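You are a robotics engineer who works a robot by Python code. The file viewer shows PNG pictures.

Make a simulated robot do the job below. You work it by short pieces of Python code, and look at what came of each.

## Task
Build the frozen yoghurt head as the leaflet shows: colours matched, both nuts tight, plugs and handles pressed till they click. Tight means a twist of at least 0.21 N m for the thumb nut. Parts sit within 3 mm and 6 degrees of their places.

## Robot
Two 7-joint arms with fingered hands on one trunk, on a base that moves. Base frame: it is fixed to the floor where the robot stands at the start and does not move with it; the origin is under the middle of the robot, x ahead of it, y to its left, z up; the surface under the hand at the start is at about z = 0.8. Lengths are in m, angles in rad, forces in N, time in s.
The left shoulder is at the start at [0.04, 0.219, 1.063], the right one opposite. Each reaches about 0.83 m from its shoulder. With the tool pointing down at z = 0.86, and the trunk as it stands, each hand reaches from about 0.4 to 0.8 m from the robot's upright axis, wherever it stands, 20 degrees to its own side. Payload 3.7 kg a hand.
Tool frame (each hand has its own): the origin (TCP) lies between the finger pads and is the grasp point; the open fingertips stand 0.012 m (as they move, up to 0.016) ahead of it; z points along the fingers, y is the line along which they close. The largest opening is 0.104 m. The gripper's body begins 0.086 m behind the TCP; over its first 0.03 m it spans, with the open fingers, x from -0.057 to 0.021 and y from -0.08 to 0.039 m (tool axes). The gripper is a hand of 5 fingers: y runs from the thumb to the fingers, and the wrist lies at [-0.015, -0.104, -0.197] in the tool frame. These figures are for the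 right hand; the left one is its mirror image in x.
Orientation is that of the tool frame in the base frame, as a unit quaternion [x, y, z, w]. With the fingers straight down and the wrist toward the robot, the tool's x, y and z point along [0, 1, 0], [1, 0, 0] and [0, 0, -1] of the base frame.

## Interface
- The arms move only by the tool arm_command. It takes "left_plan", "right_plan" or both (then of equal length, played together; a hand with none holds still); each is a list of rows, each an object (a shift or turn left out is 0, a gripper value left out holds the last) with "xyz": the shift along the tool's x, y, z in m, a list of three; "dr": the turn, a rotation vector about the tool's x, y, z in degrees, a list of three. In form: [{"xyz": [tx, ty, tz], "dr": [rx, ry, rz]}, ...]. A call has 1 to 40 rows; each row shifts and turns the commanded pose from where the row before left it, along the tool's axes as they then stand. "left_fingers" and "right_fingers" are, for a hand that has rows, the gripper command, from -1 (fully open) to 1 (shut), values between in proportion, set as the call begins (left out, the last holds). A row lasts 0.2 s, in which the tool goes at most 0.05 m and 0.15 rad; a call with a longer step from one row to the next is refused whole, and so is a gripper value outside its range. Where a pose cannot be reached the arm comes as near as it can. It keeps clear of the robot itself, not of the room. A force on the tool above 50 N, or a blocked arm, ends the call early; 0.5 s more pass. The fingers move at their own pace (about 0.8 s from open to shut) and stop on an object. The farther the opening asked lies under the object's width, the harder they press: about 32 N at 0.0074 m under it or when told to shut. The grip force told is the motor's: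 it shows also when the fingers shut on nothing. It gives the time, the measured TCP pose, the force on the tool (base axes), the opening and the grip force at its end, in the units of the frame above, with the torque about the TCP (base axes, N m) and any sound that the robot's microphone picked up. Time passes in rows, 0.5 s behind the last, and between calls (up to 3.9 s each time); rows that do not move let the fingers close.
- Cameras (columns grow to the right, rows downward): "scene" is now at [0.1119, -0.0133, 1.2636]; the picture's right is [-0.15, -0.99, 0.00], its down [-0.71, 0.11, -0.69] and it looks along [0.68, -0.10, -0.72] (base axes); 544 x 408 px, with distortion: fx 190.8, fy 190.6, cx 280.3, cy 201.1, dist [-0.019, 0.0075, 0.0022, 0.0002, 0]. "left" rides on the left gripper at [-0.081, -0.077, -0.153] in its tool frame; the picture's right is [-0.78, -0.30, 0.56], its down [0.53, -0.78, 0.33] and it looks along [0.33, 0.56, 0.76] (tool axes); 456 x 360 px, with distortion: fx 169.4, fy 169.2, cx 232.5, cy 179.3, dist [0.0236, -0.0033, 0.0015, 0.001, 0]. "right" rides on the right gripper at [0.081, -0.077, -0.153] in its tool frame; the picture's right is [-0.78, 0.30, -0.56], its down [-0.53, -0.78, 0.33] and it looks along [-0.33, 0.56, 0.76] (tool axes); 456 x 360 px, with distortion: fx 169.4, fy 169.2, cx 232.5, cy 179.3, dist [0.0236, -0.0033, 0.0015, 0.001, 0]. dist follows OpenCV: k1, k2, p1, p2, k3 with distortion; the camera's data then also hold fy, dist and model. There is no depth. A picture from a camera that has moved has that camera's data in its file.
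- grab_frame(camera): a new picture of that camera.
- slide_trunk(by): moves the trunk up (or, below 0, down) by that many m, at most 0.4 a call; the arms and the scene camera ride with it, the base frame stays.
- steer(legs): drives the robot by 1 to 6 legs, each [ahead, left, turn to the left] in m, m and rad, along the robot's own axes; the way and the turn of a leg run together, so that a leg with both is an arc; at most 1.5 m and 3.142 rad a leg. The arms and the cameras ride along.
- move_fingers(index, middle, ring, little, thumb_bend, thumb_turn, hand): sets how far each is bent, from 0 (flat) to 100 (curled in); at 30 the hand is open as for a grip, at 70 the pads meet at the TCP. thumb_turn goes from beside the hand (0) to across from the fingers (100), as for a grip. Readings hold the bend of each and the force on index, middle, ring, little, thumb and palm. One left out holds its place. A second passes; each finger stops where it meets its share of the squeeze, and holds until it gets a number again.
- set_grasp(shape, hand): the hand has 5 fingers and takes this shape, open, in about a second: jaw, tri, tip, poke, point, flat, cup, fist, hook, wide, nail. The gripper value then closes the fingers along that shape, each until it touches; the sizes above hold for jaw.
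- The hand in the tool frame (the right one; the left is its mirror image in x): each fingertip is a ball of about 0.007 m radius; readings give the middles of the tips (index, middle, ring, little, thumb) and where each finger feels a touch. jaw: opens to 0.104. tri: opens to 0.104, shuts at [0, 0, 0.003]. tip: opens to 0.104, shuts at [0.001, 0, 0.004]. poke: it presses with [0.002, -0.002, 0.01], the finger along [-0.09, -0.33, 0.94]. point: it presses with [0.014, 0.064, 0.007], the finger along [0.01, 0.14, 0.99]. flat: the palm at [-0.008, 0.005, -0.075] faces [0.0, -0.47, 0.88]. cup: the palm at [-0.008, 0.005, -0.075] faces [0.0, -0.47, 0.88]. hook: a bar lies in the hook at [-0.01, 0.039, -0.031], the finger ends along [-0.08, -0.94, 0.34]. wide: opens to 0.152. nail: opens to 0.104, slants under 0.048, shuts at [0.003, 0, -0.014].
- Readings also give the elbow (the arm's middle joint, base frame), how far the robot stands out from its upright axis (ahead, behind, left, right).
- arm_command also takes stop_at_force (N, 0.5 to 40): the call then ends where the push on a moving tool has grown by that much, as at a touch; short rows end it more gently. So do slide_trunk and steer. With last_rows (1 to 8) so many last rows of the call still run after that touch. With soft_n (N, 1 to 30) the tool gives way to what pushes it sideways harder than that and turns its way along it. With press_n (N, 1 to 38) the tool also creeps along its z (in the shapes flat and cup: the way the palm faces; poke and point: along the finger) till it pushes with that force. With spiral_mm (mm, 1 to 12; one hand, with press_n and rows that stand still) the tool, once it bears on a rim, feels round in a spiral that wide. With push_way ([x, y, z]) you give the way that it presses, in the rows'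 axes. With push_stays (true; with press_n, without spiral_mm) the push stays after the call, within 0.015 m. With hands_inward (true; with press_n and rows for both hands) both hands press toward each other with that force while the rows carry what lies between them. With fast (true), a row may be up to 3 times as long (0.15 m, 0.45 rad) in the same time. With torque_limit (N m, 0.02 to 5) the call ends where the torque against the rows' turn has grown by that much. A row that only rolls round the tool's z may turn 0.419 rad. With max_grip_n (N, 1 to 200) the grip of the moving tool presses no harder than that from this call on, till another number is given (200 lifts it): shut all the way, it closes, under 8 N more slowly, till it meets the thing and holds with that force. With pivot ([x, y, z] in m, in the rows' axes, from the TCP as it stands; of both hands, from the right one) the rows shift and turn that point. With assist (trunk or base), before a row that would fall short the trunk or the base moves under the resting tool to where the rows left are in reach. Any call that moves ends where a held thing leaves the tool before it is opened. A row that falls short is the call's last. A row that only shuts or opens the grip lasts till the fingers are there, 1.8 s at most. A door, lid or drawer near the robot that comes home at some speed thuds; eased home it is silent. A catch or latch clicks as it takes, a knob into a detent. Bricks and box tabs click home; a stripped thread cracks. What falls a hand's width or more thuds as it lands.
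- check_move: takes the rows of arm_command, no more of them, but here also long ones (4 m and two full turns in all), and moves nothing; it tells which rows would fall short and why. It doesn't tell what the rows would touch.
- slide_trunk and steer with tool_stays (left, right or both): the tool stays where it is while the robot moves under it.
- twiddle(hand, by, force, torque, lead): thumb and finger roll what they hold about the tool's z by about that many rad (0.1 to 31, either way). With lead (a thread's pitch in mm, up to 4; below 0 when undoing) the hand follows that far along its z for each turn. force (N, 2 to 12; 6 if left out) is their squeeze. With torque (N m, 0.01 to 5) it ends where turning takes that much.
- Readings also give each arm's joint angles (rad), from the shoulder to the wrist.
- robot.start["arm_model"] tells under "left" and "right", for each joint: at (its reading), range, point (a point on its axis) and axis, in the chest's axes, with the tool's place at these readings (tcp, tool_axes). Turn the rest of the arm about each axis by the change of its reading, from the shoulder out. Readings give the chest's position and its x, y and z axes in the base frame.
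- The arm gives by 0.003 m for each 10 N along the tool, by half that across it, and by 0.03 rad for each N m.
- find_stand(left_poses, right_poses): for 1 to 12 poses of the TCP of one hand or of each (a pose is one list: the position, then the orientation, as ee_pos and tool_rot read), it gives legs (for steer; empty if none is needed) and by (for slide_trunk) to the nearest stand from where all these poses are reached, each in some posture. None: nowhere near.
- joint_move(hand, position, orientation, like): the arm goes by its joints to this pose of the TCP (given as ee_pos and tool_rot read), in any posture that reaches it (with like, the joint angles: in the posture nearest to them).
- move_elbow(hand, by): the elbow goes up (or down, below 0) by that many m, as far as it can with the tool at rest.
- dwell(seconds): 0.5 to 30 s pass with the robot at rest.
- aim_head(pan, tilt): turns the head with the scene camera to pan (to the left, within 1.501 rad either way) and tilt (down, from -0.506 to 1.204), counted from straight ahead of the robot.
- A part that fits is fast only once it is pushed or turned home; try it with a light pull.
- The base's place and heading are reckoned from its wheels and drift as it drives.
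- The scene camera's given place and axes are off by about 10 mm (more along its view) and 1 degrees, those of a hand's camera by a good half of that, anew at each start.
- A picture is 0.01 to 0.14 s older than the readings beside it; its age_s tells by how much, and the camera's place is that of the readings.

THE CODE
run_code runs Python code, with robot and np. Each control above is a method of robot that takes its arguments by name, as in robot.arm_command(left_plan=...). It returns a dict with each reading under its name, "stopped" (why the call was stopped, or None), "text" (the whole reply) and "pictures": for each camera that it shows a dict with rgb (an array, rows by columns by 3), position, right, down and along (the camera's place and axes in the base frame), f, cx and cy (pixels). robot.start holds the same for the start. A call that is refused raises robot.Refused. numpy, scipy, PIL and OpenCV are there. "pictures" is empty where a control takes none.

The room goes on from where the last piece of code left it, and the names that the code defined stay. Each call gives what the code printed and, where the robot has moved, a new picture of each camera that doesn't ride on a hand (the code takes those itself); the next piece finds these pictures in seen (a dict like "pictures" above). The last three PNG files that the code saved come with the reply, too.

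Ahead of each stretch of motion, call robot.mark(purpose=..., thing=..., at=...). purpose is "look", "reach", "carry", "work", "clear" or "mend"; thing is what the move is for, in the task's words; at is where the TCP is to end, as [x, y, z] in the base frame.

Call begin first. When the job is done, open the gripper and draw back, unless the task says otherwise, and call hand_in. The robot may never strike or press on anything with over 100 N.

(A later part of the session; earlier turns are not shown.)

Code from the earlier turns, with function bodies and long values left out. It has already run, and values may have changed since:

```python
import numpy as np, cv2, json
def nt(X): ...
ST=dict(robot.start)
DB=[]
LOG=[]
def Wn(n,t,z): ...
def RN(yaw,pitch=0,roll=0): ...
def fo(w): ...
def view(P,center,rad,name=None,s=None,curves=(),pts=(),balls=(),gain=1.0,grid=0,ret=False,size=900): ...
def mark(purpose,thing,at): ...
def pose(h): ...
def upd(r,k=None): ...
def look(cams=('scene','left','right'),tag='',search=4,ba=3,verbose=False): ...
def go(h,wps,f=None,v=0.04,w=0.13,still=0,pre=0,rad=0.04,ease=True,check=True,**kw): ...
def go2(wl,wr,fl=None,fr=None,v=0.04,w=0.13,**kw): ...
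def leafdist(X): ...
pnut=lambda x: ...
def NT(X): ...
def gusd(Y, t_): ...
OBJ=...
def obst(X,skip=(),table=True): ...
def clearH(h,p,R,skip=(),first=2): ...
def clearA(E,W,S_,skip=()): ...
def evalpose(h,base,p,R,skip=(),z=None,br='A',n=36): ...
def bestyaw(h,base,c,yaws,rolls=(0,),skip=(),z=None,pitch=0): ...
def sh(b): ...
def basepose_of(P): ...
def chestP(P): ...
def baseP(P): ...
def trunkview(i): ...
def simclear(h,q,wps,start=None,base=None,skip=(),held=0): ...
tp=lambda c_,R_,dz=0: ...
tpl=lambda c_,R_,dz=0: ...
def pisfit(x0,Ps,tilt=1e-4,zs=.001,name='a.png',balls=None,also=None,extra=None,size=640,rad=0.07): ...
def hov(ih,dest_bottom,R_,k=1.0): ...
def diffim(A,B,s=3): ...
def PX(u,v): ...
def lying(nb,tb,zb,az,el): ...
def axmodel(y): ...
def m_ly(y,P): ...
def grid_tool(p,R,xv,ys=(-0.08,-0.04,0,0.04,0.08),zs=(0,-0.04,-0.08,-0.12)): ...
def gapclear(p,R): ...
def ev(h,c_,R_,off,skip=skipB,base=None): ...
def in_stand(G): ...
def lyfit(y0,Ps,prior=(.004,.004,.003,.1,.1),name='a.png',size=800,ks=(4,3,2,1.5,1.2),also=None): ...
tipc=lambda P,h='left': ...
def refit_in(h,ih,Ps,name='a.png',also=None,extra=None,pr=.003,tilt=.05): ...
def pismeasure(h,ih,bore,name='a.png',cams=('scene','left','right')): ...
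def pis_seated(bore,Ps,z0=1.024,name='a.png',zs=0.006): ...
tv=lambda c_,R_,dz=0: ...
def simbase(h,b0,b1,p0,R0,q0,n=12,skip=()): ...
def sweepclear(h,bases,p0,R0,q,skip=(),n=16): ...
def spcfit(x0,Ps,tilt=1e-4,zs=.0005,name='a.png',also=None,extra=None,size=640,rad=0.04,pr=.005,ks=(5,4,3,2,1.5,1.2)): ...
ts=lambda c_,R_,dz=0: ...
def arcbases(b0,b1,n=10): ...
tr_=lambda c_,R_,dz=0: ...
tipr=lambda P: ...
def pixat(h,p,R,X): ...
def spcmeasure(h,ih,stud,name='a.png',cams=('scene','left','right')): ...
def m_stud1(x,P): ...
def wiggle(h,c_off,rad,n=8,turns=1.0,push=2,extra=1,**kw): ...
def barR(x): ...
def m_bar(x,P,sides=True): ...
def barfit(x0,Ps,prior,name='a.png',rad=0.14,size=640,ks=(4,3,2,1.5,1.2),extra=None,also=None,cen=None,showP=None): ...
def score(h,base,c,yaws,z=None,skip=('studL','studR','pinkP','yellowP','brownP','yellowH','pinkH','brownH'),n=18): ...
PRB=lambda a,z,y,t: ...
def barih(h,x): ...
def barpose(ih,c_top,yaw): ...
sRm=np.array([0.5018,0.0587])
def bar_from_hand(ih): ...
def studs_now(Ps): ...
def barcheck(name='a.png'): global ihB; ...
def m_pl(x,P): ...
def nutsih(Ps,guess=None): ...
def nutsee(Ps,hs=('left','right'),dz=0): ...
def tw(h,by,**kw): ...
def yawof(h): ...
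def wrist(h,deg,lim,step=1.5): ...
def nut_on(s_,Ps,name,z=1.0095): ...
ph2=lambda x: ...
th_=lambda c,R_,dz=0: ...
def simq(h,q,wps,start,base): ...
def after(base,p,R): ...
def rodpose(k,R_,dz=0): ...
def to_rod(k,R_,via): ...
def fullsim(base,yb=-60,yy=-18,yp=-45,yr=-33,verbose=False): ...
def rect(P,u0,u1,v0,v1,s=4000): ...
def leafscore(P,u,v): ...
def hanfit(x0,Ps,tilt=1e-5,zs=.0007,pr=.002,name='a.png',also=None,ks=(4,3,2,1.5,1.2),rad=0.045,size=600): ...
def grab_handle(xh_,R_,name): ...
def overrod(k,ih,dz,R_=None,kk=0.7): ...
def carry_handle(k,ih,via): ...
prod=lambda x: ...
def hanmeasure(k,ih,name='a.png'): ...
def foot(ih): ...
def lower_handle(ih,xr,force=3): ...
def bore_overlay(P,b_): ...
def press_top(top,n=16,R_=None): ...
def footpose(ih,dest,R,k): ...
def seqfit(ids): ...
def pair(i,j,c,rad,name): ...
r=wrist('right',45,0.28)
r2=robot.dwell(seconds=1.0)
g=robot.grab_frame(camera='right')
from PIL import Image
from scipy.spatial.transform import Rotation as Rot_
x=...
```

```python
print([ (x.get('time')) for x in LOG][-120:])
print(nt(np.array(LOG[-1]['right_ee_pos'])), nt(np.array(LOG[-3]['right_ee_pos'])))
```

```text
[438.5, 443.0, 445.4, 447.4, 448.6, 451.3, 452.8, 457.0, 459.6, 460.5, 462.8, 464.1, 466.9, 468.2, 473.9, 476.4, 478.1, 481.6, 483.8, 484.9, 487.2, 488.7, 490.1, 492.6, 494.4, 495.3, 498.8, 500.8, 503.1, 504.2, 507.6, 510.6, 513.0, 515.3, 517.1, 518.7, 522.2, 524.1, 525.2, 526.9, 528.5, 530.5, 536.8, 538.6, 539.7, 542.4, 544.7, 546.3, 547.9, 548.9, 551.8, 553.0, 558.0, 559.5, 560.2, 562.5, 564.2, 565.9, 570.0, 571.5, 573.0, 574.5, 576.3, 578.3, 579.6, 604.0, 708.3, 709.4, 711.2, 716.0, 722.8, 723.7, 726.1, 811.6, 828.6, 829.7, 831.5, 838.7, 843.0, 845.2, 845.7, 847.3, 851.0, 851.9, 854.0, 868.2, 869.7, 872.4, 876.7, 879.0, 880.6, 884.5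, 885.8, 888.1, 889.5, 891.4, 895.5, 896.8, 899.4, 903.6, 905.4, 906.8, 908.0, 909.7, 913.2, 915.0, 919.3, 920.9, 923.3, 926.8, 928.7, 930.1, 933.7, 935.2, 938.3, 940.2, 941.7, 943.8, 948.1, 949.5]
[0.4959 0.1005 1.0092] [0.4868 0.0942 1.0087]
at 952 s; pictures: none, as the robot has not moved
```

```python
for i,x in enumerate(LOG):
    if 'time' not in x or not (556<x['time']<870 or x['time']>935): continue
    s=''
    for h in ('right','left'):
        p=nt(np.array(x[h+'_ee_pos']))
        Rm=Rot_.from_quat(x[h+'_tool_rot']).as_matrix()
        yaw=np.degrees(np.arctan2(Rm[1,1],Rm[0,1]))
        s+=f" {h[0]} {np.round(p,3)} {yaw:.0f} {x[h+'_shape']} w{x[h+'_grip_width']} gf{x[h+'_gripper_force']} Mz{x[h+'_moment'][2]} |"
    print(i,x['time'],s,(x['stopped'] or '')[:60])
```

```text
205 558.0  r [ 0.659 -0.03   0.84 ] 13 tip w0.0438 gf0.1 Mz0.03 | l [0.357 0.341 0.84 ] -36 tip w0.0432 gf0.1 Mz0.0 | 
206 559.5  r [ 0.655 -0.029  0.814] 13 tip w0.0438 gf0.0 Mz-0.02 | l [0.361 0.343 0.814] -35 tip w0.0428 gf0.1 Mz0.08 | 
207 560.2  r [ 0.656 -0.031  0.814] 13 tip w0.0357 gf0.0 Mz-0.02 | l [0.36  0.339 0.814] -36 tip w0.0328 gf0.0 Mz0.03 | 
208 562.5  r [ 0.656 -0.031  0.814] 13 tip w0.022 gf13.7 Mz-0.02 | l [0.36  0.339 0.814] -36 tip w0.0229 gf6.0 Mz0.02 | 
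209 564.2  r [ 0.656 -0.03   0.814] 13 tip w0.0216 gf14.1 Mz0.0 | l [0.36  0.341 0.814] -36 tip w0.0351 gf0.0 Mz0.03 | 
210 565.9  r [ 0.656 -0.031  0.814] 13 tip w0.0216 gf13.9 Mz0.03 | l [0.359 0.34  0.814] -36 tip w0.0274 gf5.8 Mz0.02 | 
211 570.0  r [0.484 0.091 1.034] 21 tip w0.0217 gf13.9 Mz-0.01 | l [0.465 0.308 1.034] -37 tip w0.0275 gf6.4 Mz-0.01 | 
212 571.5  r [0.488 0.093 1.025] 21 tip w0.0231 gf14.1 Mz0.0 | l [0.464 0.308 1.023] -37 tip w0.0275 gf6.4 Mz-0.01 | 
213 573.0  r [0.488 0.093 1.025] 21 tip w0.0231 gf14.6 Mz-0.02 | l [0.463 0.307 1.019] -37 tip w0.0279 gf5.7 Mz0.0 | 
214 574.5  r [0.487 0.093 1.02 ] 21 tip w0.0236 gf14.0 Mz0.01 | l [0.463 0.307 1.019] -37 tip w0.0279 gf6.8 Mz-0.02 | 
215 576.3  r [0.487 0.093 1.02 ] 21 tip w0.0233 gf13.7 Mz-0.01 | l [0.462 0.306 1.013] -37 tip w0.0275 gf8.4 Mz-0.02 | stopped in row 6 (left hand): the force on the tool changed 
216 578.3  r [0.486 0.093 1.013] 21 tip w0.0234 gf13.9 Mz0.01 | l [0.462 0.306 1.013] -37 tip w0.0289 gf6.4 Mz0.01 | stopped in row 8 (right hand): the force on the tool changed
217 579.6  r [0.486 0.093 1.013] 21 tip w0.0234 gf14.0 Mz-0.02 | l [0.465 0.307 1.013] -37 tip w0.0294 gf0.0 Mz0.05 | 
218 604.0  r [0.486 0.093 1.013] 21 tip w0.0233 gf13.7 Mz-0.04 | l [0.466 0.306 1.013] -37 tip w0.0393 gf0.0 Mz0.01 | 
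219 708.3  r [0.486 0.093 1.013] 21 tip w0.0231 gf13.9 Mz0.0 | l [0.466 0.308 1.012] -18 tip w0.0458 gf0.1 Mz-0.02 | it turns too hard, or the strokes slip, at about 0.21 N m
220 709.4  r [0.486 0.093 1.013] 21 tip w0.0231 gf14.0 Mz-0.02 | l [0.465 0.307 1.007] -17 tip w0.0327 gf0.1 Mz0.01 | 
221 711.2  r [0.486 0.093 1.013] 21 tip w0.0231 gf13.9 Mz-0.01 | l [0.465 0.307 1.007] -17 tip w0.0177 gf32.2 Mz-0.05 | 
222 716.0  r [0.486 0.093 1.013] 21 tip w0.0231 gf14.0 Mz-0.02 | l [0.465 0.308 1.006] -39 tip w0.0181 gf31.8 Mz0.25 | stopped in row 16 (left hand): the torque grew by the amount
223 722.8  r [0.486 0.093 1.013] 21 tip w0.0231 gf13.6 Mz-0.02 | l [0.464 0.309 1.006] -42 tip w0.0209 gf32.1 Mz0.48 | stopped in row 5 (left hand): the torque grew by the amount 
224 723.7  r [0.486 0.093 1.013] 21 tip w0.0231 gf14.0 Mz-0.03 | l [0.464 0.309 1.006] -42 tip w0.0209 gf31.5 Mz0.47 | 
225 726.1  r [0.486 0.093 1.013] 21 tip w0.0231 gf13.9 Mz0.03 | l [0.464 0.309 1.006] -42 tip w0.0451 gf0.1 Mz-0.01 | 
226 811.6  r [0.498 0.086 1.008] -9 tip w0.036 gf0.0 Mz-0.04 | l [0.464 0.309 1.006] -42 tip w0.0443 gf0.0 Mz0.0 | it turns too hard, or the strokes slip, at about 0.20 N m
227 828.6  r [0.489 0.094 1.01 ] 24 tip w0.0441 gf0.1 Mz-0.02 | l [0.464 0.309 1.006] -42 tip w0.0443 gf0.1 Mz-0.03 | 
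228 829.7  r [0.489 0.094 1.009] 24 tip w0.0367 gf0.1 Mz0.02 | l [0.464 0.309 1.006] -42 tip w0.0443 gf0.0 Mz0.0 | 
229 831.5  r [0.489 0.093 1.008] 24 tip w0.0213 gf31.8 Mz-0.05 | l [0.464 0.309 1.006] -42 tip w0.0443 gf0.1 Mz0.05 | 
230 838.7  r [0.488 0.092 1.008] -11 tip w0.02 gf31.9 Mz0.16 | l [0.464 0.309 1.006] -42 tip w0.0443 gf0.0 Mz0.02 | 
231 843.0  r [0.489 0.093 1.008] -41 tip w0.0196 gf32.2 Mz0.29 | l [0.464 0.309 1.006] -43 tip w0.0443 gf0.0 Mz0.0 | 
232 845.2  r [0.489 0.093 1.008] -51 tip w0.0196 gf32.3 Mz0.28 | l [0.464 0.309 1.006] -43 tip w0.0443 gf0.1 Mz0.0 | 
233 845.7  r [0.489 0.093 1.008] -51 tip w0.0196 gf31.8 Mz0.28 | l [0.464 0.309 1.006] -43 tip w0.0443 gf0.0 Mz0.01 | 
234 847.3  r [0.488 0.094 1.008] -51 tip w0.0443 gf0.0 Mz-0.02 | l [0.464 0.31  1.006] -43 tip w0.0443 gf0.1 Mz0.04 | 
235 851.0  r [ 0.545 -0.083  1.051] 38 tip w0.0443 gf0.1 Mz0.02 | l [0.438 0.364 1.035] -59 tip w0.0443 gf0.1 Mz0.0 | 
236 851.9  r [ 0.545 -0.084  1.051] 38 tip w0.0443 gf0.1 Mz0.0 | l [0.438 0.364 1.035] -59 tri w0.0939 gf0.1 Mz0.02 | 
237 854.0  r [0.543 0.029 1.05 ] 38 tip w0.0445 gf0.0 Mz0.0 | l [0.433 0.477 1.035] -58 tri w0.0973 gf0.0 Mz0.01 | 
238 868.2  r [0.544 0.029 1.05 ] 38 tip w0.0445 gf0.0 Mz-0.01 | l [0.315 0.485 0.859] -73 tri w0.0452 gf0.0 Mz0.02 | 
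239 869.7  r [0.544 0.029 1.05 ] 38 tip w0.0445 gf0.0 Mz-0.01 | l [0.314 0.485 0.815] -74 tri w0.0452 gf0.0 Mz-0.01 | 
266 935.2  r [0.543 0.029 1.05 ] 38 tip w0.0445 gf0.1 Mz0.03 | l [0.469 0.253 1.025] -42 tri w0.0482 gf0.1 Mz0.02 | 
267 938.3  r [0.543 0.029 1.05 ] 38 tip w0.0445 gf0.1 Mz-0.03 | l [0.4   0.429 0.997] -74 tri w0.0482 gf0.0 Mz0.02 | 
268 940.2  r [0.488 0.093 1.027] 15 tip w0.0445 gf0.1 Mz0.01 | l [0.4   0.429 0.997] -74 tri w0.0482 gf0.0 Mz0.02 | 
269 941.7  r [0.487 0.094 1.009] 15 tip w0.04 gf0.1 Mz-0.02 | l [0.4   0.429 0.997] -74 tri w0.0482 gf0.0 Mz0.0 | 
270 943.8  r [0.487 0.094 1.009] 15 tip w0.0218 gf32.0 Mz0.07 | l [0.4   0.429 0.997] -74 tri w0.0482 gf0.1 Mz-0.01 | 
271 948.1  r [0.496 0.1   1.009] -6 tip w0.0125 gf32.4 Mz0.04 | l [0.399 0.429 0.998] -74 tri w0.0482 gf0.1 Mz0.02 | stopped in row 16 (right hand): the held thing left the tool
272 949.5  r [0.496 0.1   1.009] -6 tip w0.0076 gf32.2 Mz0.01 | l [0.399 0.429 0.998] -73 tri w0.0482 gf0.0 Mz-0.03 |
at 952 s; pictures: none, as the robot has not moved
```

```python
for i in (221,222,223,224):
    x=LOG[i]; print(i,'L F',x['left_force'],'M',x['left_moment'],x['left_finger forces'],x['left_fingertips'][0],x['left_fingertips'][4],x.get('left_touch'))
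for i in (229,230,231,232,233,270):
    x=LOG[i]; print(i,'R F',x['right_force'],'M',x['right_moment'],x['right_finger forces'],x['right_fingertips'][0],x['right_fingertips'][4],x.get('right_touch'))
print(OBJ if len(str(OBJ))<3000 else list(OBJ.keys()))
```

```text
221 L F [-2.0, -0.5, -0.9] M [0.0, -0.06, -0.05] [29.7, 0.1, 0.0, 0.0, 31.1, 0.0] [-0.0002, 0.0178, 0.0036] [0.0007, -0.0184, 0.0025] [[0.0001, 0.0147, 0.0041], None, None, None, [0.0, -0.0139, 0.0037]]
222 L F [-0.6, -0.3, -0.2] M [-0.01, -0.05, 0.25] [29.4, 0.1, 0.0, 0.0, 30.6, 0.0] [-0.0001, 0.0188, 0.0047] [-0.0026, -0.0181, 0.0028] [[0.0, 0.0149, 0.0045], None, None, None, [-0.002, -0.0132, 0.0027]]
223 L F [-2.1, -0.8, 0.0] M [0.0, -0.03, 0.48] [30.5, 0.1, 0.0, 0.0, 32.6, 0.0] [0.0001, 0.0203, 0.0035] [-0.0004, -0.0173, 0.0033] [[-0.0015, 0.016, 0.0033], None, None, None, [0.0014, -0.0131, 0.0027]]
224 L F [-2.7, -0.2, 0.0] M [0.03, -0.05, 0.47] [30.5, 0.0, 0.0, 0.0, 32.6, 0.0] [0.0001, 0.0203, 0.0035] [-0.0004, -0.0173, 0.0033] [[-0.001, 0.0157, 0.0034], None, None, None, [0.0014, -0.0132, 0.0034]]
229 R F [-1.7, -0.5, 0.2] M [0.01, 0.0, -0.05] [28.7, 0.1, 0.0, 0.1, 30.4, 0.1] [0.0004, 0.0169, 0.0036] [0.0011, -0.0201, 0.0035] [[0.0006, 0.0135, 0.0033], None, None, None, [0.0001, -0.0152, 0.0031]]
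230 R F [-3.5, -0.5, -0.4] M [0.01, -0.04, 0.16] [28.1, 0.0, 0.0, 0.1, 30.7, 0.1] [0.0004, 0.0169, 0.0036] [0.0011, -0.0201, 0.0035] [[0.0003, 0.0127, 0.0028], None, None, None, [0.0012, -0.0154, 0.0025]]
231 R F [-3.9, -0.2, -0.1] M [0.0, 0.01, 0.29] [28.3, 0.0, 0.0, 0.0, 31.7, 0.0] [0.0004, 0.0169, 0.0036] [-0.0011, -0.0197, 0.0029] [[0.0001, 0.0138, 0.0034], None, None, None, [0.0002, -0.0149, 0.0027]]
232 R F [-3.8, -0.5, 0.6] M [0.02, 0.05, 0.28] [28.6, 0.0, 0.0, 0.0, 31.0, 0.0] [0.0004, 0.0169, 0.0036] [0.0004, -0.0191, 0.0032] [[-0.0002, 0.0129, 0.0029], None, None, None, [-0.0002, -0.0154, 0.0027]]
233 R F [-3.6, -1.0, -0.1] M [0.0, 0.0, 0.28] [28.7, 0.0, 0.0, 0.0, 30.8, 0.1] [0.0004, 0.0169, 0.0036] [0.0004, -0.0191, 0.0032] [[-0.0002, 0.0126, 0.0031], None, None, None, [0.0001, -0.0153, 0.0029]]
270 R F [-1.0, -0.2, 0.2] M [-0.01, -0.02, 0.07] [28.5, 0.0, 0.0, 0.0, 29.7, 0.0] [0.0009, 0.0182, 0.0038] [0.0013, -0.0192, 0.0022] [[0.0001, 0.0144, 0.004], None, None, None, [0.0002, -0.0149, 0.0017]]
{'yellowP': (0.5, 0.1667, 0.014, 1.058), 'pinkP': (0.4988, 0.2225, 0.014, 1.058), 'brownP': (0.5005, 0.1115, 0.014, 1.058), 'studL': (0.498, 0.275, 0.015, 1.013), 'studR': (0.5018, 0.0587, 0.015, 1.013)}
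at 952 s; pictures: none, as the robot has not moved
```

```python
p,R=pose('right'); a=nt(p)
q=np.array(ST['right_joint angles'])
Rg=RN(20,0)
pc=Wn(0.5021,0.0593,1.008)-Rg@np.array([0,0.0013,0])
wps=[(Wn(a[0]+0.004,a[1]+0.001,a[2]+0.001),R,0.002),(Wn(a[0]+0.004,a[1]+0.001,1.026),R,0.006),(pc+np.array([0,0,0.028]),Rg)]
try:
    print(simclear('right',q,wps,skip=('studR',)))
except Exception as e: print('err',e)
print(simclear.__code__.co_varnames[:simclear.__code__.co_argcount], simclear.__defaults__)
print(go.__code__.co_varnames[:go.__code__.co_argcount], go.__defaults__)
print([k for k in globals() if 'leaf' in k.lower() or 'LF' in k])
```

```text
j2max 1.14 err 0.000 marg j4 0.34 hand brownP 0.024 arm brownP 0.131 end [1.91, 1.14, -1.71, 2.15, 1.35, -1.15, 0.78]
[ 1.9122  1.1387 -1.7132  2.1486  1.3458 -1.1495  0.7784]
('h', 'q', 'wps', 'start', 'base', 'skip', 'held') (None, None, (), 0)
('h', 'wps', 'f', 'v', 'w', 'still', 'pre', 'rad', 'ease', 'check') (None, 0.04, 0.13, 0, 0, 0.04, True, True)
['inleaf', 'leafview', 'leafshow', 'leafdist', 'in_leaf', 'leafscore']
at 952 s; pictures: none, as the robot has not moved
```

```python
mark('mend','right thumb nut',wps[-1][0])
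r=go('right',wps,v=0.012,w=0.08)
print(r['right_fingertips'],r['right_finger forces'])
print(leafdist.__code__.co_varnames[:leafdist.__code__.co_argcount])
p,R=pose('right')
for y in (0.06,0.075):
    X=p+R@np.array([0,y,0.005])
    try: print(nt(X),leafdist(X))
    except Exception as e: print('err',e)
```

```text
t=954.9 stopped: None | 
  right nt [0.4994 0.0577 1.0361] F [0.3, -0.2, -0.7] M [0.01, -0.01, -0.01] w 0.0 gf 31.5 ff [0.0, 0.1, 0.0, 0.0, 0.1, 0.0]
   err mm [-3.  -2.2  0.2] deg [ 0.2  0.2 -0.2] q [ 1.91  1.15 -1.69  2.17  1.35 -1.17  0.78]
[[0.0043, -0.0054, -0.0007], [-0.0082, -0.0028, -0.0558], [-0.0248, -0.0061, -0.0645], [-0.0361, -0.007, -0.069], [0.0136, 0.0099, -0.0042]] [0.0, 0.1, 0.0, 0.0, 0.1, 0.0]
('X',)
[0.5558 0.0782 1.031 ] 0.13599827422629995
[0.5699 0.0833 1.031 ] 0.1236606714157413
at 955 s; pictures: scene
```

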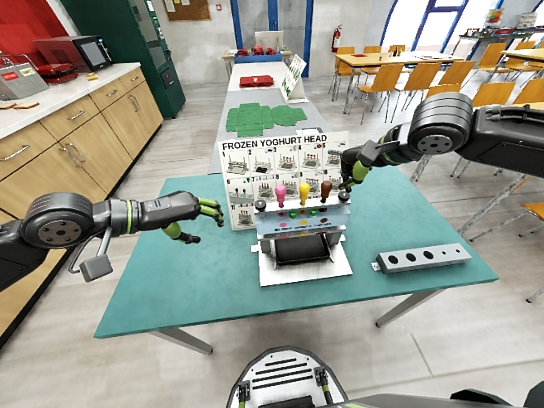

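```python
r=robot.set_grasp(shape='tri',hand='right'); upd(r)
print(r['right_fingertips'],r['right_finger forces'])
x=look()
print(type(x), len(DB))
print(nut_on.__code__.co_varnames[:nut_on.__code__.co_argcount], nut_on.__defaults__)
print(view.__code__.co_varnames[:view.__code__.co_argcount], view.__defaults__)
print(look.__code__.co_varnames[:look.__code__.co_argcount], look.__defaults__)
print(sRm)
```

```text
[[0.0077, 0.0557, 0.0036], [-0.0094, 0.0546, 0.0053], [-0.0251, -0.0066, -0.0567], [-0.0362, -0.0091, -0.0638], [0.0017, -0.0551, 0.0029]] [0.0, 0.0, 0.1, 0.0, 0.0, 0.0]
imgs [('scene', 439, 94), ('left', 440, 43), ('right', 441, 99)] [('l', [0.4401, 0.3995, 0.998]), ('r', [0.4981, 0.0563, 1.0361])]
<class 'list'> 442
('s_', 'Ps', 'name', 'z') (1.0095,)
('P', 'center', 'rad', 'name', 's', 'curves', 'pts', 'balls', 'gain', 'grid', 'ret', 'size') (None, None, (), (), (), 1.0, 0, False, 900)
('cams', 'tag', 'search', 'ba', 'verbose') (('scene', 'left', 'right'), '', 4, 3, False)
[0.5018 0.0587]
at 966 s; pictures: scene
```

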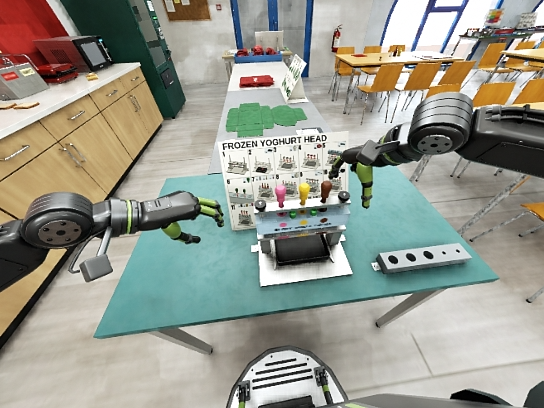

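```python
try:
    o=nut_on(sRm,[DB[441]],'nR.png'); print(o)
except Exception as e:
    import traceback; traceback.print_exc()
p,R=pose('right'); print(nt(p), ST['right_ee_pos'])
Image.fromarray(DB[441]['rgb']).resize((1368,1080),Image.LANCZOS).save('r.png')
```

```text
fit [ 0.5029  0.0582  1.0101 -0.0002 -0.0064  0.0146  0.0102  0.0043  0.01    0.0151] sd [ 0.6  0.3  1.1 17.8 17.7  0.   0.   0.   0.   0. ] res [(441, 0.36, 82)]
[ 0.5029  0.0582  1.0101 -0.0002 -0.0064  0.0146  0.0102  0.0043  0.01    0.0151]
[0.4981 0.0563 1.0361] [0.4874, -0.0627, 1.0362]
at 966 s; pictures: nR.png, r.png
```

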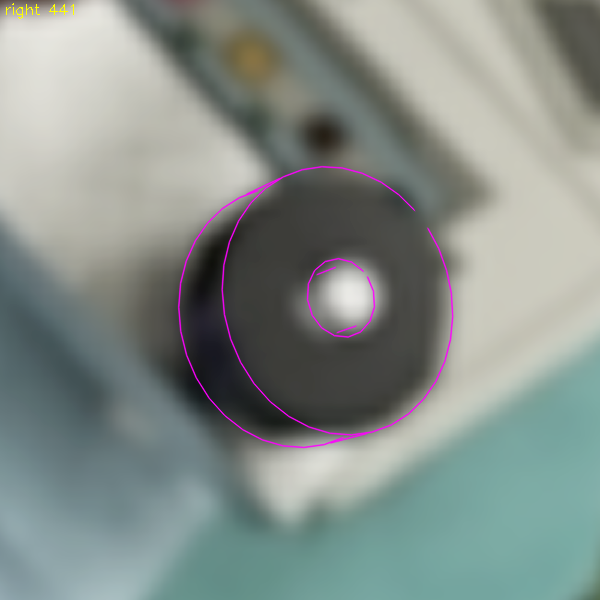

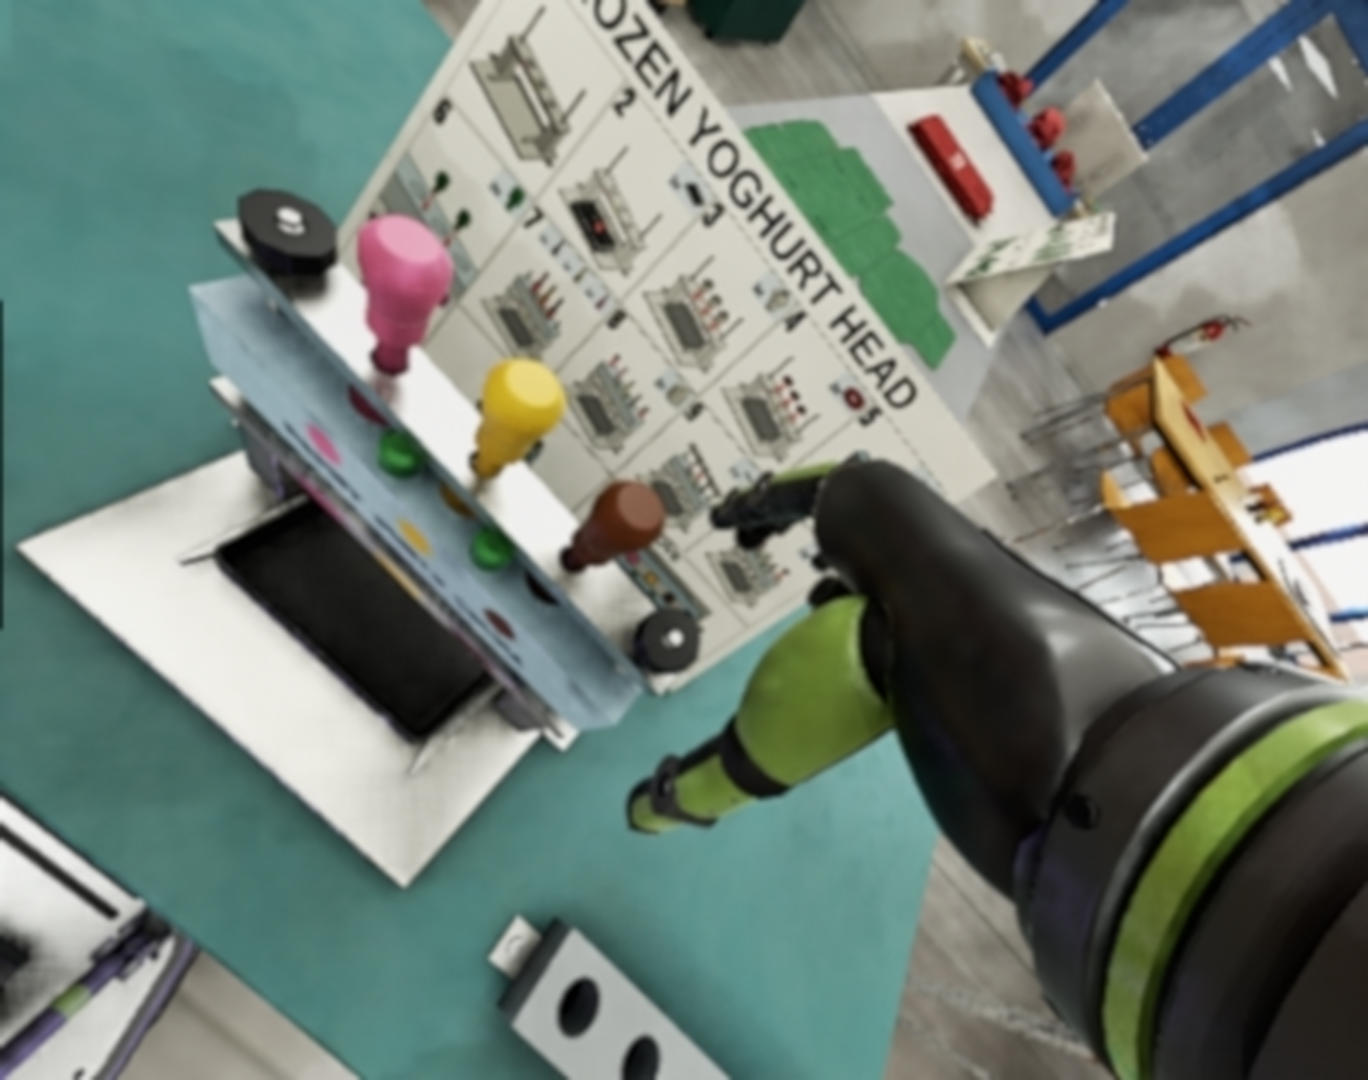

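```python
Rg=RN(20,0)
pc=Wn(0.5024,0.0586,1.0092)-Rg@np.array([-0.0003,0.0012,0])
mark('mend','right thumb nut',pc)
r=go('right',[(pc+np.array([0,0,0.018]),Rg,0.004),(pc,Rg)],f=fo(0.042),v=0.006,still=1,stop_at_force=6)
print(r['right_fingertips'],r['right_finger forces'])
x=look(cams=('right',))
o=nut_on(sRm,[DB[-1]],'nR.png')
p,R=pose('right'); print('nut in tool',R.T@(Wn(o[0],o[1],o[2]-0.005)-p))
```

```text
t=968.4 stopped: None | 
  right nt [0.5002 0.0582 1.0094] F [0.1, -0.5, -0.3] M [-0.01, 0.01, -0.03] w 0.041 gf 0.2 ff [0.0, 0.0, 0.0, 0.0, 0.0, 0.0]
   err mm [-1.9 -0.5  0.4] deg [ 0.2  0.2 -0.2] q [ 1.84  1.15 -1.71  2.18  1.27 -1.12  0.81]
[[0.0084, 0.0284, 0.0041], [-0.0091, 0.0289, 0.0039], [-0.0251, -0.0071, -0.055], [-0.0354, -0.0078, -0.0621], [-0.0003, -0.0289, 0.0029]] [0.0, 0.0, 0.0, 0.0, 0.0, 0.0]
imgs [('right', 442, 82)] [('r', [0.4999, 0.0576, 1.009])]
fit [0.5031 0.0583 1.009  0.0026 0.0023 0.0146 0.0102 0.0043 0.01   0.0151] sd [ 0.6  0.4  1.  17.4 17.4  0.   0.   0.   0.   0. ] res [(442, 0.42, 80)]
nut in tool [-0.0004  0.0033  0.005 ]
at 968 s; pictures: scene, nR.png
```

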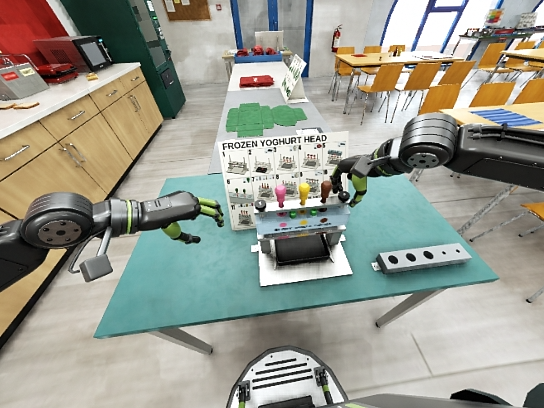

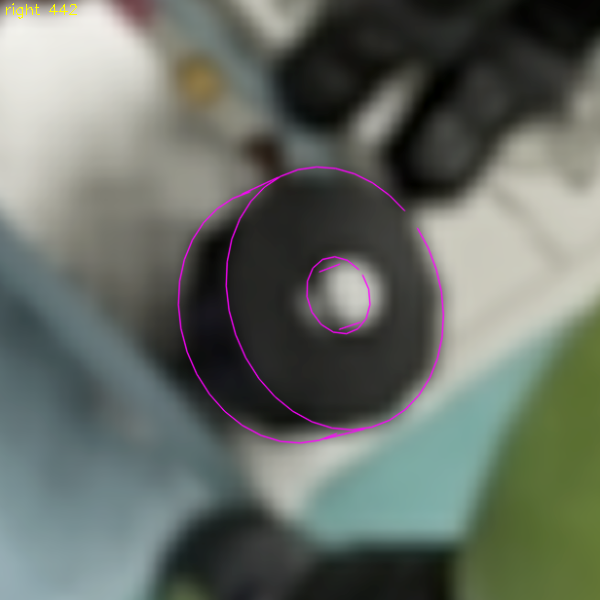

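```python
p,R=pose('right')
pc2=p+R@np.array([0,0.002,0.0005])
mark('work','right thumb nut',pc2)
r=go('right',[(pc2,R)],f=1,v=0.002,still=5,max_grip_n=200)
print(r['right_fingertips'],r['right_finger forces'],r.get('right_touch'))
```

```text
t=970.9 stopped: None | 
  right nt [0.5008 0.0579 1.0072] F [-3.4, 0.7, 0.0] M [-0.02, -0.01, 0.06] w 0.018 gf 31.8 ff [13.2, 13.0, 0.0, 0.1, 30.5, 0.0]
   err mm [-1.  -0.4 -1.3] deg [-0.1 -0.   0. ] q [ 1.84  1.15 -1.72  2.17  1.27 -1.12  0.81]
[[0.0118, 0.0153, 0.0034], [-0.0105, 0.0163, 0.0038], [-0.0251, -0.0044, -0.0654], [-0.037, -0.0054, -0.0715], [-0.001, -0.0177, 0.0019]] [13.2, 13.0, 0.0, 0.1, 30.5, 0.0] [[0.0089, 0.0123, 0.0037], [-0.0086, 0.0134, 0.0034], None, None, [0.0003, -0.0126, 0.0017]]
at 971 s; pictures: scene
```

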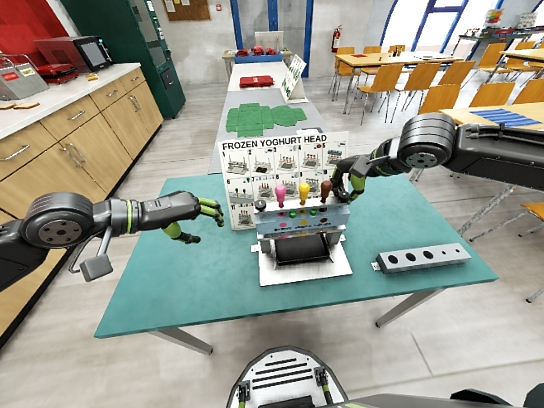

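```python
r=wrist('right',30,0.28)
print(r['right_fingertips'],r['right_finger forces'],r['right_moment'],r['right_force'])
```

```text
t=976.8 stopped: None | 
  right nt [0.5007 0.0551 1.008 ] F [-4.4, -5.5, 0.1] M [0.0, -0.08, 0.29] w 0.0154 gf 31.3 ff [21.9, 9.4, 0.0, 0.1, 34.6, 0.0]
  turned 29.3 ['right_touch: [[0.0096, 0.0125, 0.004], [-0.0061, 0.0107, 0.0029], -, -, [-0.0002, -0.0148, 0.0016]]'] [[0.0118, 0.0153, 0.0034], [-0.002, -0.0166, 0.0017]] None
[[0.0118, 0.0153, 0.0034], [-0.0095, 0.0149, 0.0033], [-0.0257, -0.0045, -0.0666], [-0.037, -0.0054, -0.0715], [-0.002, -0.0166, 0.0017]] [21.9, 9.4, 0.0, 0.1, 34.6, 0.0] [0.0, -0.08, 0.29] [-4.4, -5.5, 0.1]
at 977 s; pictures: scene
```

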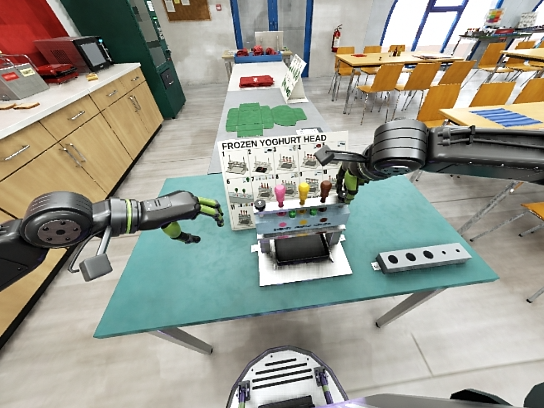

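```python
p,R=pose('right'); a=nt(p)
q=np.array(ST['right_joint angles'])
pe=Wn(0.47,-0.09,1.06); Re=RN(30,10)
wps=[(Wn(a[0],a[1],1.04),R,0.012),(Wn(a[0]-0.005,a[1]-0.05,1.055),RN(8,3),0.03),(pe,Re)]
print(simclear('right',q,wps,skip=('studR',)))
mark('clear','right thumb nut',pe)
r=go('right',[],f=fo(0.05),still=3)
print(r['right_fingertips'],r['right_finger forces'],r['right_moment'],r['right_force'],r['text'].split('\n')[-1])
```

```text
Traceback (most recent call last):
  File "code150", line 3, in <genexpr>
    ch=min(clearH(h,P_,R_.as_matrix(),skip) for P_,R_ in zip(Pk,Rk)); ca=min(clearA(Wn(*a[8:]),P_+R_.as_matrix()@KIN[h]['w'],Sw,skip) for a,P_,R_ in zip(o_,Pk,Rk))
           ~~~~~~^^^^^^^^^^^^^^^^^^^^^^^^^^
  File "code144", line 21, in clearH
    X,r_=handS(h,p,R); d=obst(X[first:],skip); return min(((v_-r_[first:]).min(),k_) for k_,v_ in d.items())
                         ~~~~^^^^^^^^^^^^^^^^
  File "code144", line 15, in obst
    Y=NT(X); d={'leaf':leafdist(X),'gus':np.minimum(gusd(Y,0.31),gusd(Y,0.05)),'blk':boxd(Y,(0.468,0.038,0.8),(0.533,0.295,0.967))}
                       ~~~~~~~~^^^
  File "code85", line 6, in leafdist
    d=X-o; a=np.maximum(0,np.abs(d@ex)-0.214); b=np.maximum(0,np.abs(d@ey)-0.153); return np.sqrt(a*a+b*b+(d@LN)**2)
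      ~^~
ValueError: operands could not be broadcast together with shapes (12,3) (10,)
at 977 s; pictures: none, as the robot has not moved
```

```python
_leafdist=leafdist
def leafdist(X):
    X=np.asarray(X)
    return 0.64-NT(X)[...,0] if X.ndim>1 else 0.64-nt(X)[0]
print(simclear('right',q,wps,skip=('studR',)))
mark('clear','right thumb nut',pe)
r=go('right',[],f=fo(0.05),still=3)
print(r['right_fingertips'],r['right_finger forces'],r['right_moment'],r['right_force'],r['text'].split('\n')[-1])
```

```text
j2max 1.66 err 0.000 marg j4 0.30 hand brownP 0.028 arm brownP 0.130 end [1.95, 1.66, -1.66, 2.06, 1.74, -1.03, -0.08]
[ 1.9541  1.6554 -1.6607  2.0553  1.7393 -1.0267 -0.0755]
t=980.2 stopped: None | 
  right nt [0.5005 0.055  1.0087] F [0.5, 0.0, 0.5] M [0.03, 0.01, -0.01] w 0.0504 gf 0.0 ff [0.0, 0.0, 0.0, 0.0, 0.1, 0.1]
[[0.0091, 0.0327, 0.0042], [-0.0091, 0.0317, 0.004], [-0.0254, -0.0073, -0.0557], [-0.0361, -0.0081, -0.0622], [-0.0002, -0.0326, 0.0023]] [0.0, 0.0, 0.0, 0.0, 0.1, 0.1] [0.03, 0.01, -0.01] [0.5, 0.0, 0.5] head pan, tilt: [-0.148, 0.805]
at 980 s; pictures: scene
```

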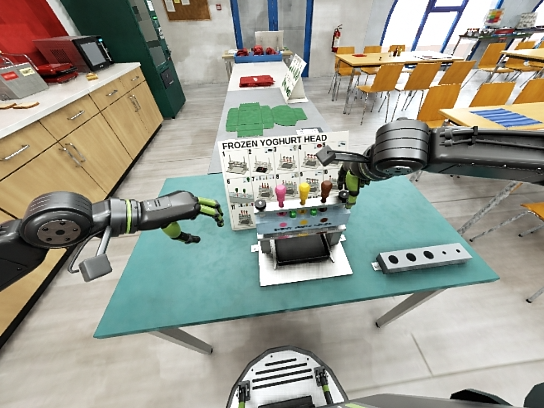

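```python
p,R=pose('right'); a=nt(p)
q=np.array(ST['right_joint angles'])
for e,Re in (((0.52,-0.08,1.05),RN(45,10)),((0.50,-0.08,1.04),RN(40,20)),((0.48,-0.07,1.03),RN(45,25)),((0.50,-0.07,1.04),RN(25,25))):
    wps=[(Wn(a[0],a[1],1.036),R,0.012),(Wn(a[0],a[1]-0.045,1.045),RN(8,6),0.03),(Wn(*e),Re)]
    print(e); simclear('right',q,wps,skip=('studR',))
```

```text
(0.52, -0.08, 1.05)
  j2max 1.47 err 0.000 marg j4 0.28 hand brownP 0.029 arm brownP 0.131 end [1.86, 1.46, -1.68, 1.77, 2.01, -1.0, -0.5]
(0.5, -0.08, 1.04)
  j2max 1.64 err 0.000 marg j4 0.27 hand brownP 0.029 arm brownP 0.131 end [1.86, 1.64, -1.75, 1.94, 2.03, -0.76, -0.52]
(0.48, -0.07, 1.03)
  j2max 1.71 err 0.000 marg j4 0.27 hand brownP 0.029 arm brownP 0.131 end [1.87, 1.71, -1.83, 1.98, 2.21, -0.71, -0.77]
(0.5, -0.07, 1.04)
  j2max 1.72 err 0.000 marg j4 0.26 hand brownP 0.029 arm brownP 0.131 end [1.84, 1.72, -1.76, 2.16, 1.5, -0.57, 0.09]
at 980 s; pictures: none, as the robot has not moved
```

```python
pe=Wn(0.53,-0.07,1.05); Re=RN(45,5)
wr=[(Wn(a[0],a[1],1.036),R,0.012),(Wn(a[0]+0.005,a[1]-0.045,1.045),RN(8,2),0.03),(pe,Re)]
simclear('right',q,wr,skip=('studR',))
pl,Rl=pose('left'); al=nt(pl)
wl=[(Wn(al[0],al[1]+0.03,al[2]),Rl)]
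simclear('left',np.array(ST['left_joint angles']),wl)
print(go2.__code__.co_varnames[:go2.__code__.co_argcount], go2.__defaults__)
```

```text
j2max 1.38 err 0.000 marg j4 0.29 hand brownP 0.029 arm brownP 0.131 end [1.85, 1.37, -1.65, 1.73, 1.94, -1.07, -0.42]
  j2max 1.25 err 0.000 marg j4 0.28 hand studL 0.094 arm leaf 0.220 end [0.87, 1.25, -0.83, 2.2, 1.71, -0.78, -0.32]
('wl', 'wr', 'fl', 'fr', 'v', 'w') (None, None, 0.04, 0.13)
at 980 s; pictures: none, as the robot has not moved
```

```python
mark('clear','frozen yoghurt head',pe)
r=go2(wl,wr,fl=-1,fr=-1,v=0.025,w=0.11)
x=look()
ims=[]
for P_ in DB[-3:]:
    print(P_['rgb'].shape)
S_=Image.fromarray(DB[-3]['rgb']).crop((220,150,400,300)).resize((1260,1050),Image.LANCZOS); S_.save('s.png')
Image.fromarray(DB[-2]['rgb']).resize((1368,1080),Image.LANCZOS).save('l.png')
Image.fromarray(DB[-1]['rgb']).resize((1368,1080),Image.LANCZOS).save('r.png')
```

```text
t=982.9 stopped: None | 
  left nt [0.4409 0.4301 0.9979] F [0.1, -0.9, 0.4] M [-0.04, 0.0, 0.0] w 0.1001 gf 0.1 ff [0.0, 0.0, 0.0, 0.0, 0.0, 0.1]
  right nt [ 0.5309 -0.0687  1.0499] F [-0.8, -0.2, -0.4] M [0.02, 0.0, 0.0] w 0.0986 gf 0.1 ff [0.0, 0.0, 0.0, 0.0, 0.0, 0.0]
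  q [ 0.87  1.26 -0.81  2.21  1.72 -0.78 -0.31] [ 1.79  1.36 -1.58  1.74  1.92 -1.09 -0.4 ]
imgs [('scene', 443, 104), ('left', 444, 64), ('right', 445, 125)] [('l', [0.4408, 0.4297, 0.9983]), ('r', [0.5315, -0.0675, 1.0502])]
(408, 544, 3)
(360, 456, 3)
(360, 456, 3)
at 983 s; pictures: scene, s.png, l.png, r.png
```

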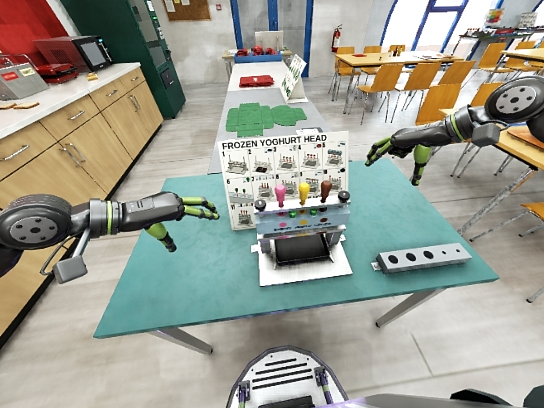

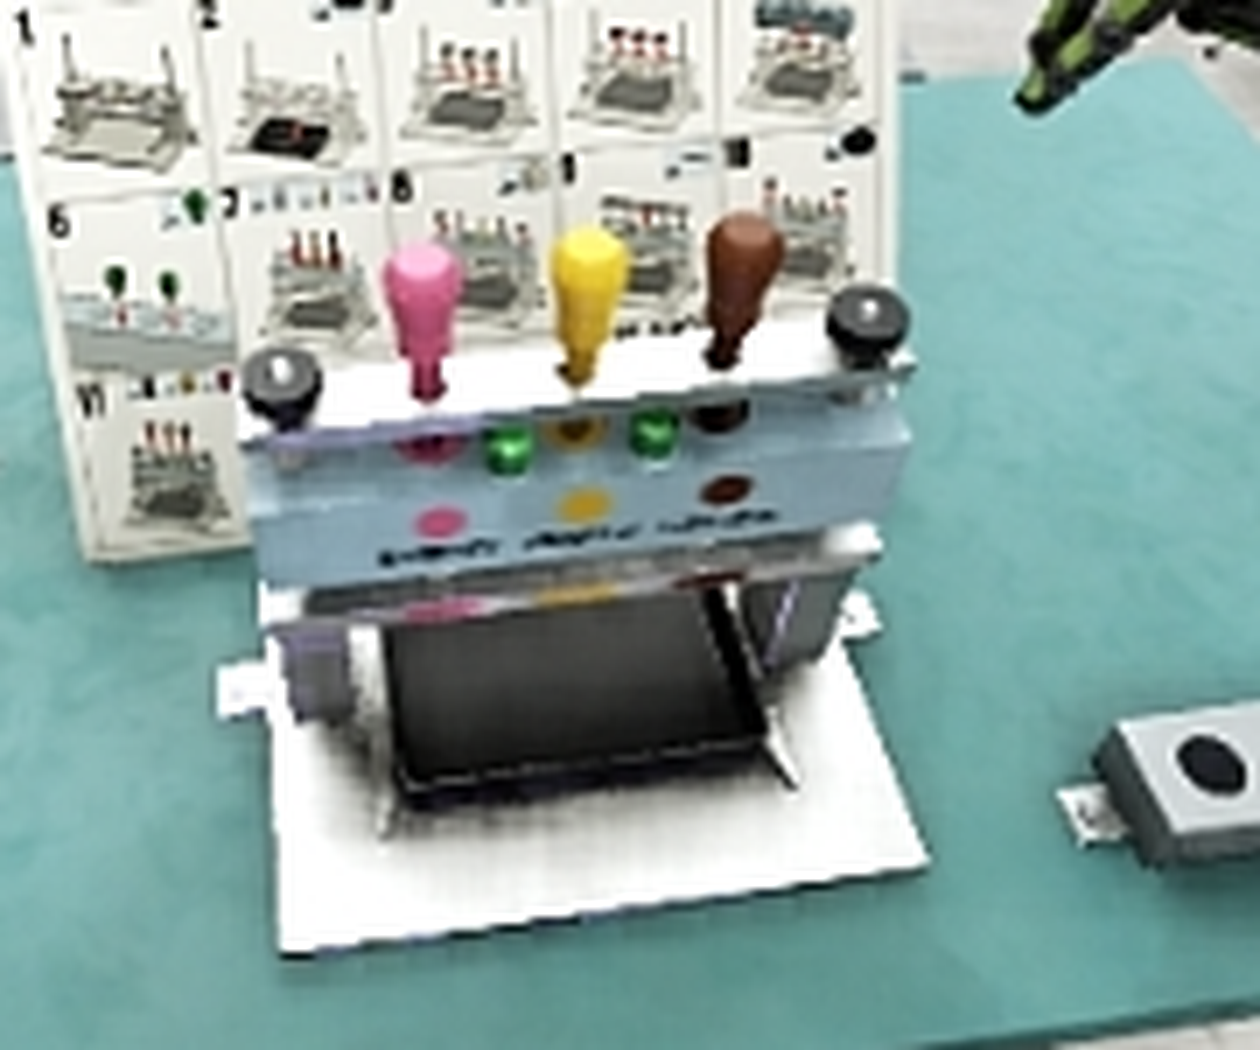

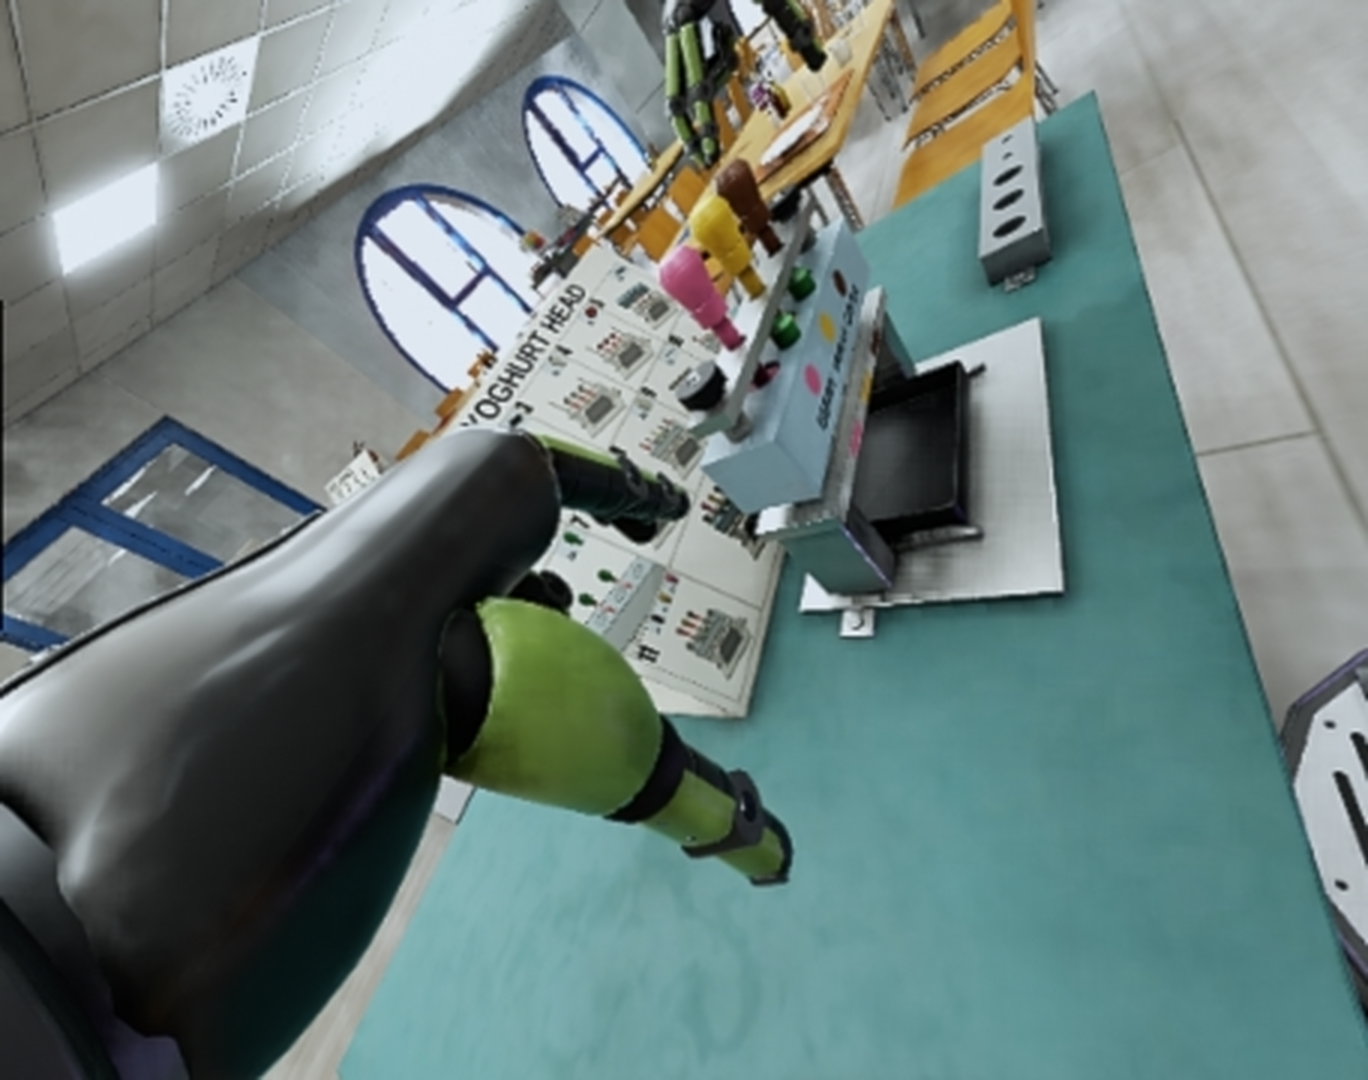

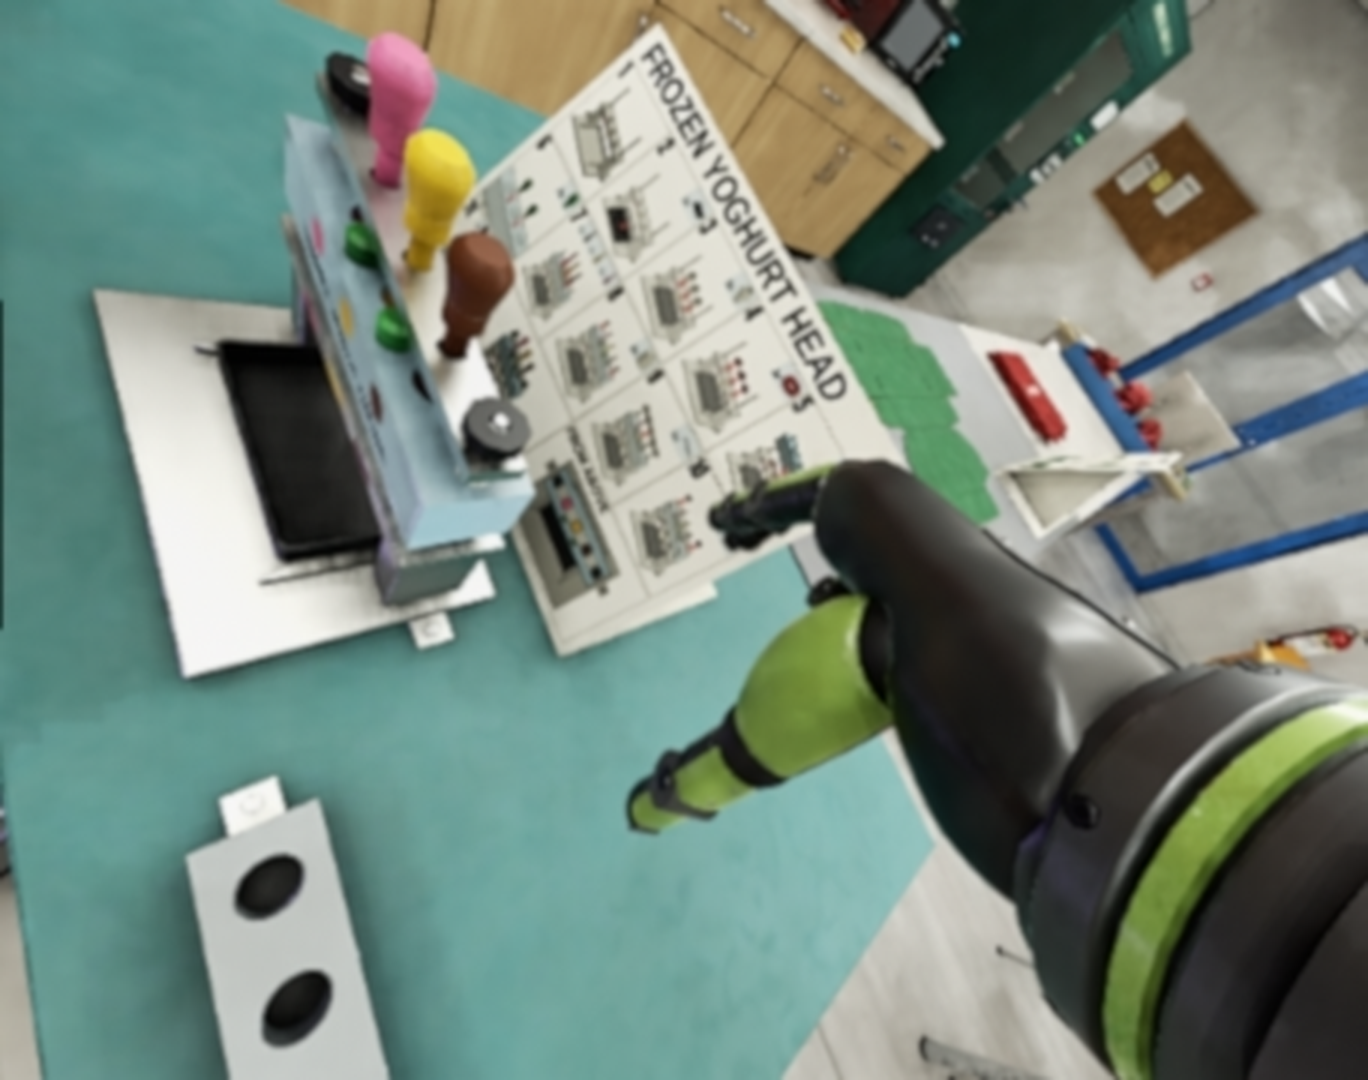

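Request:
hand_in()

```text
Handed in.
```

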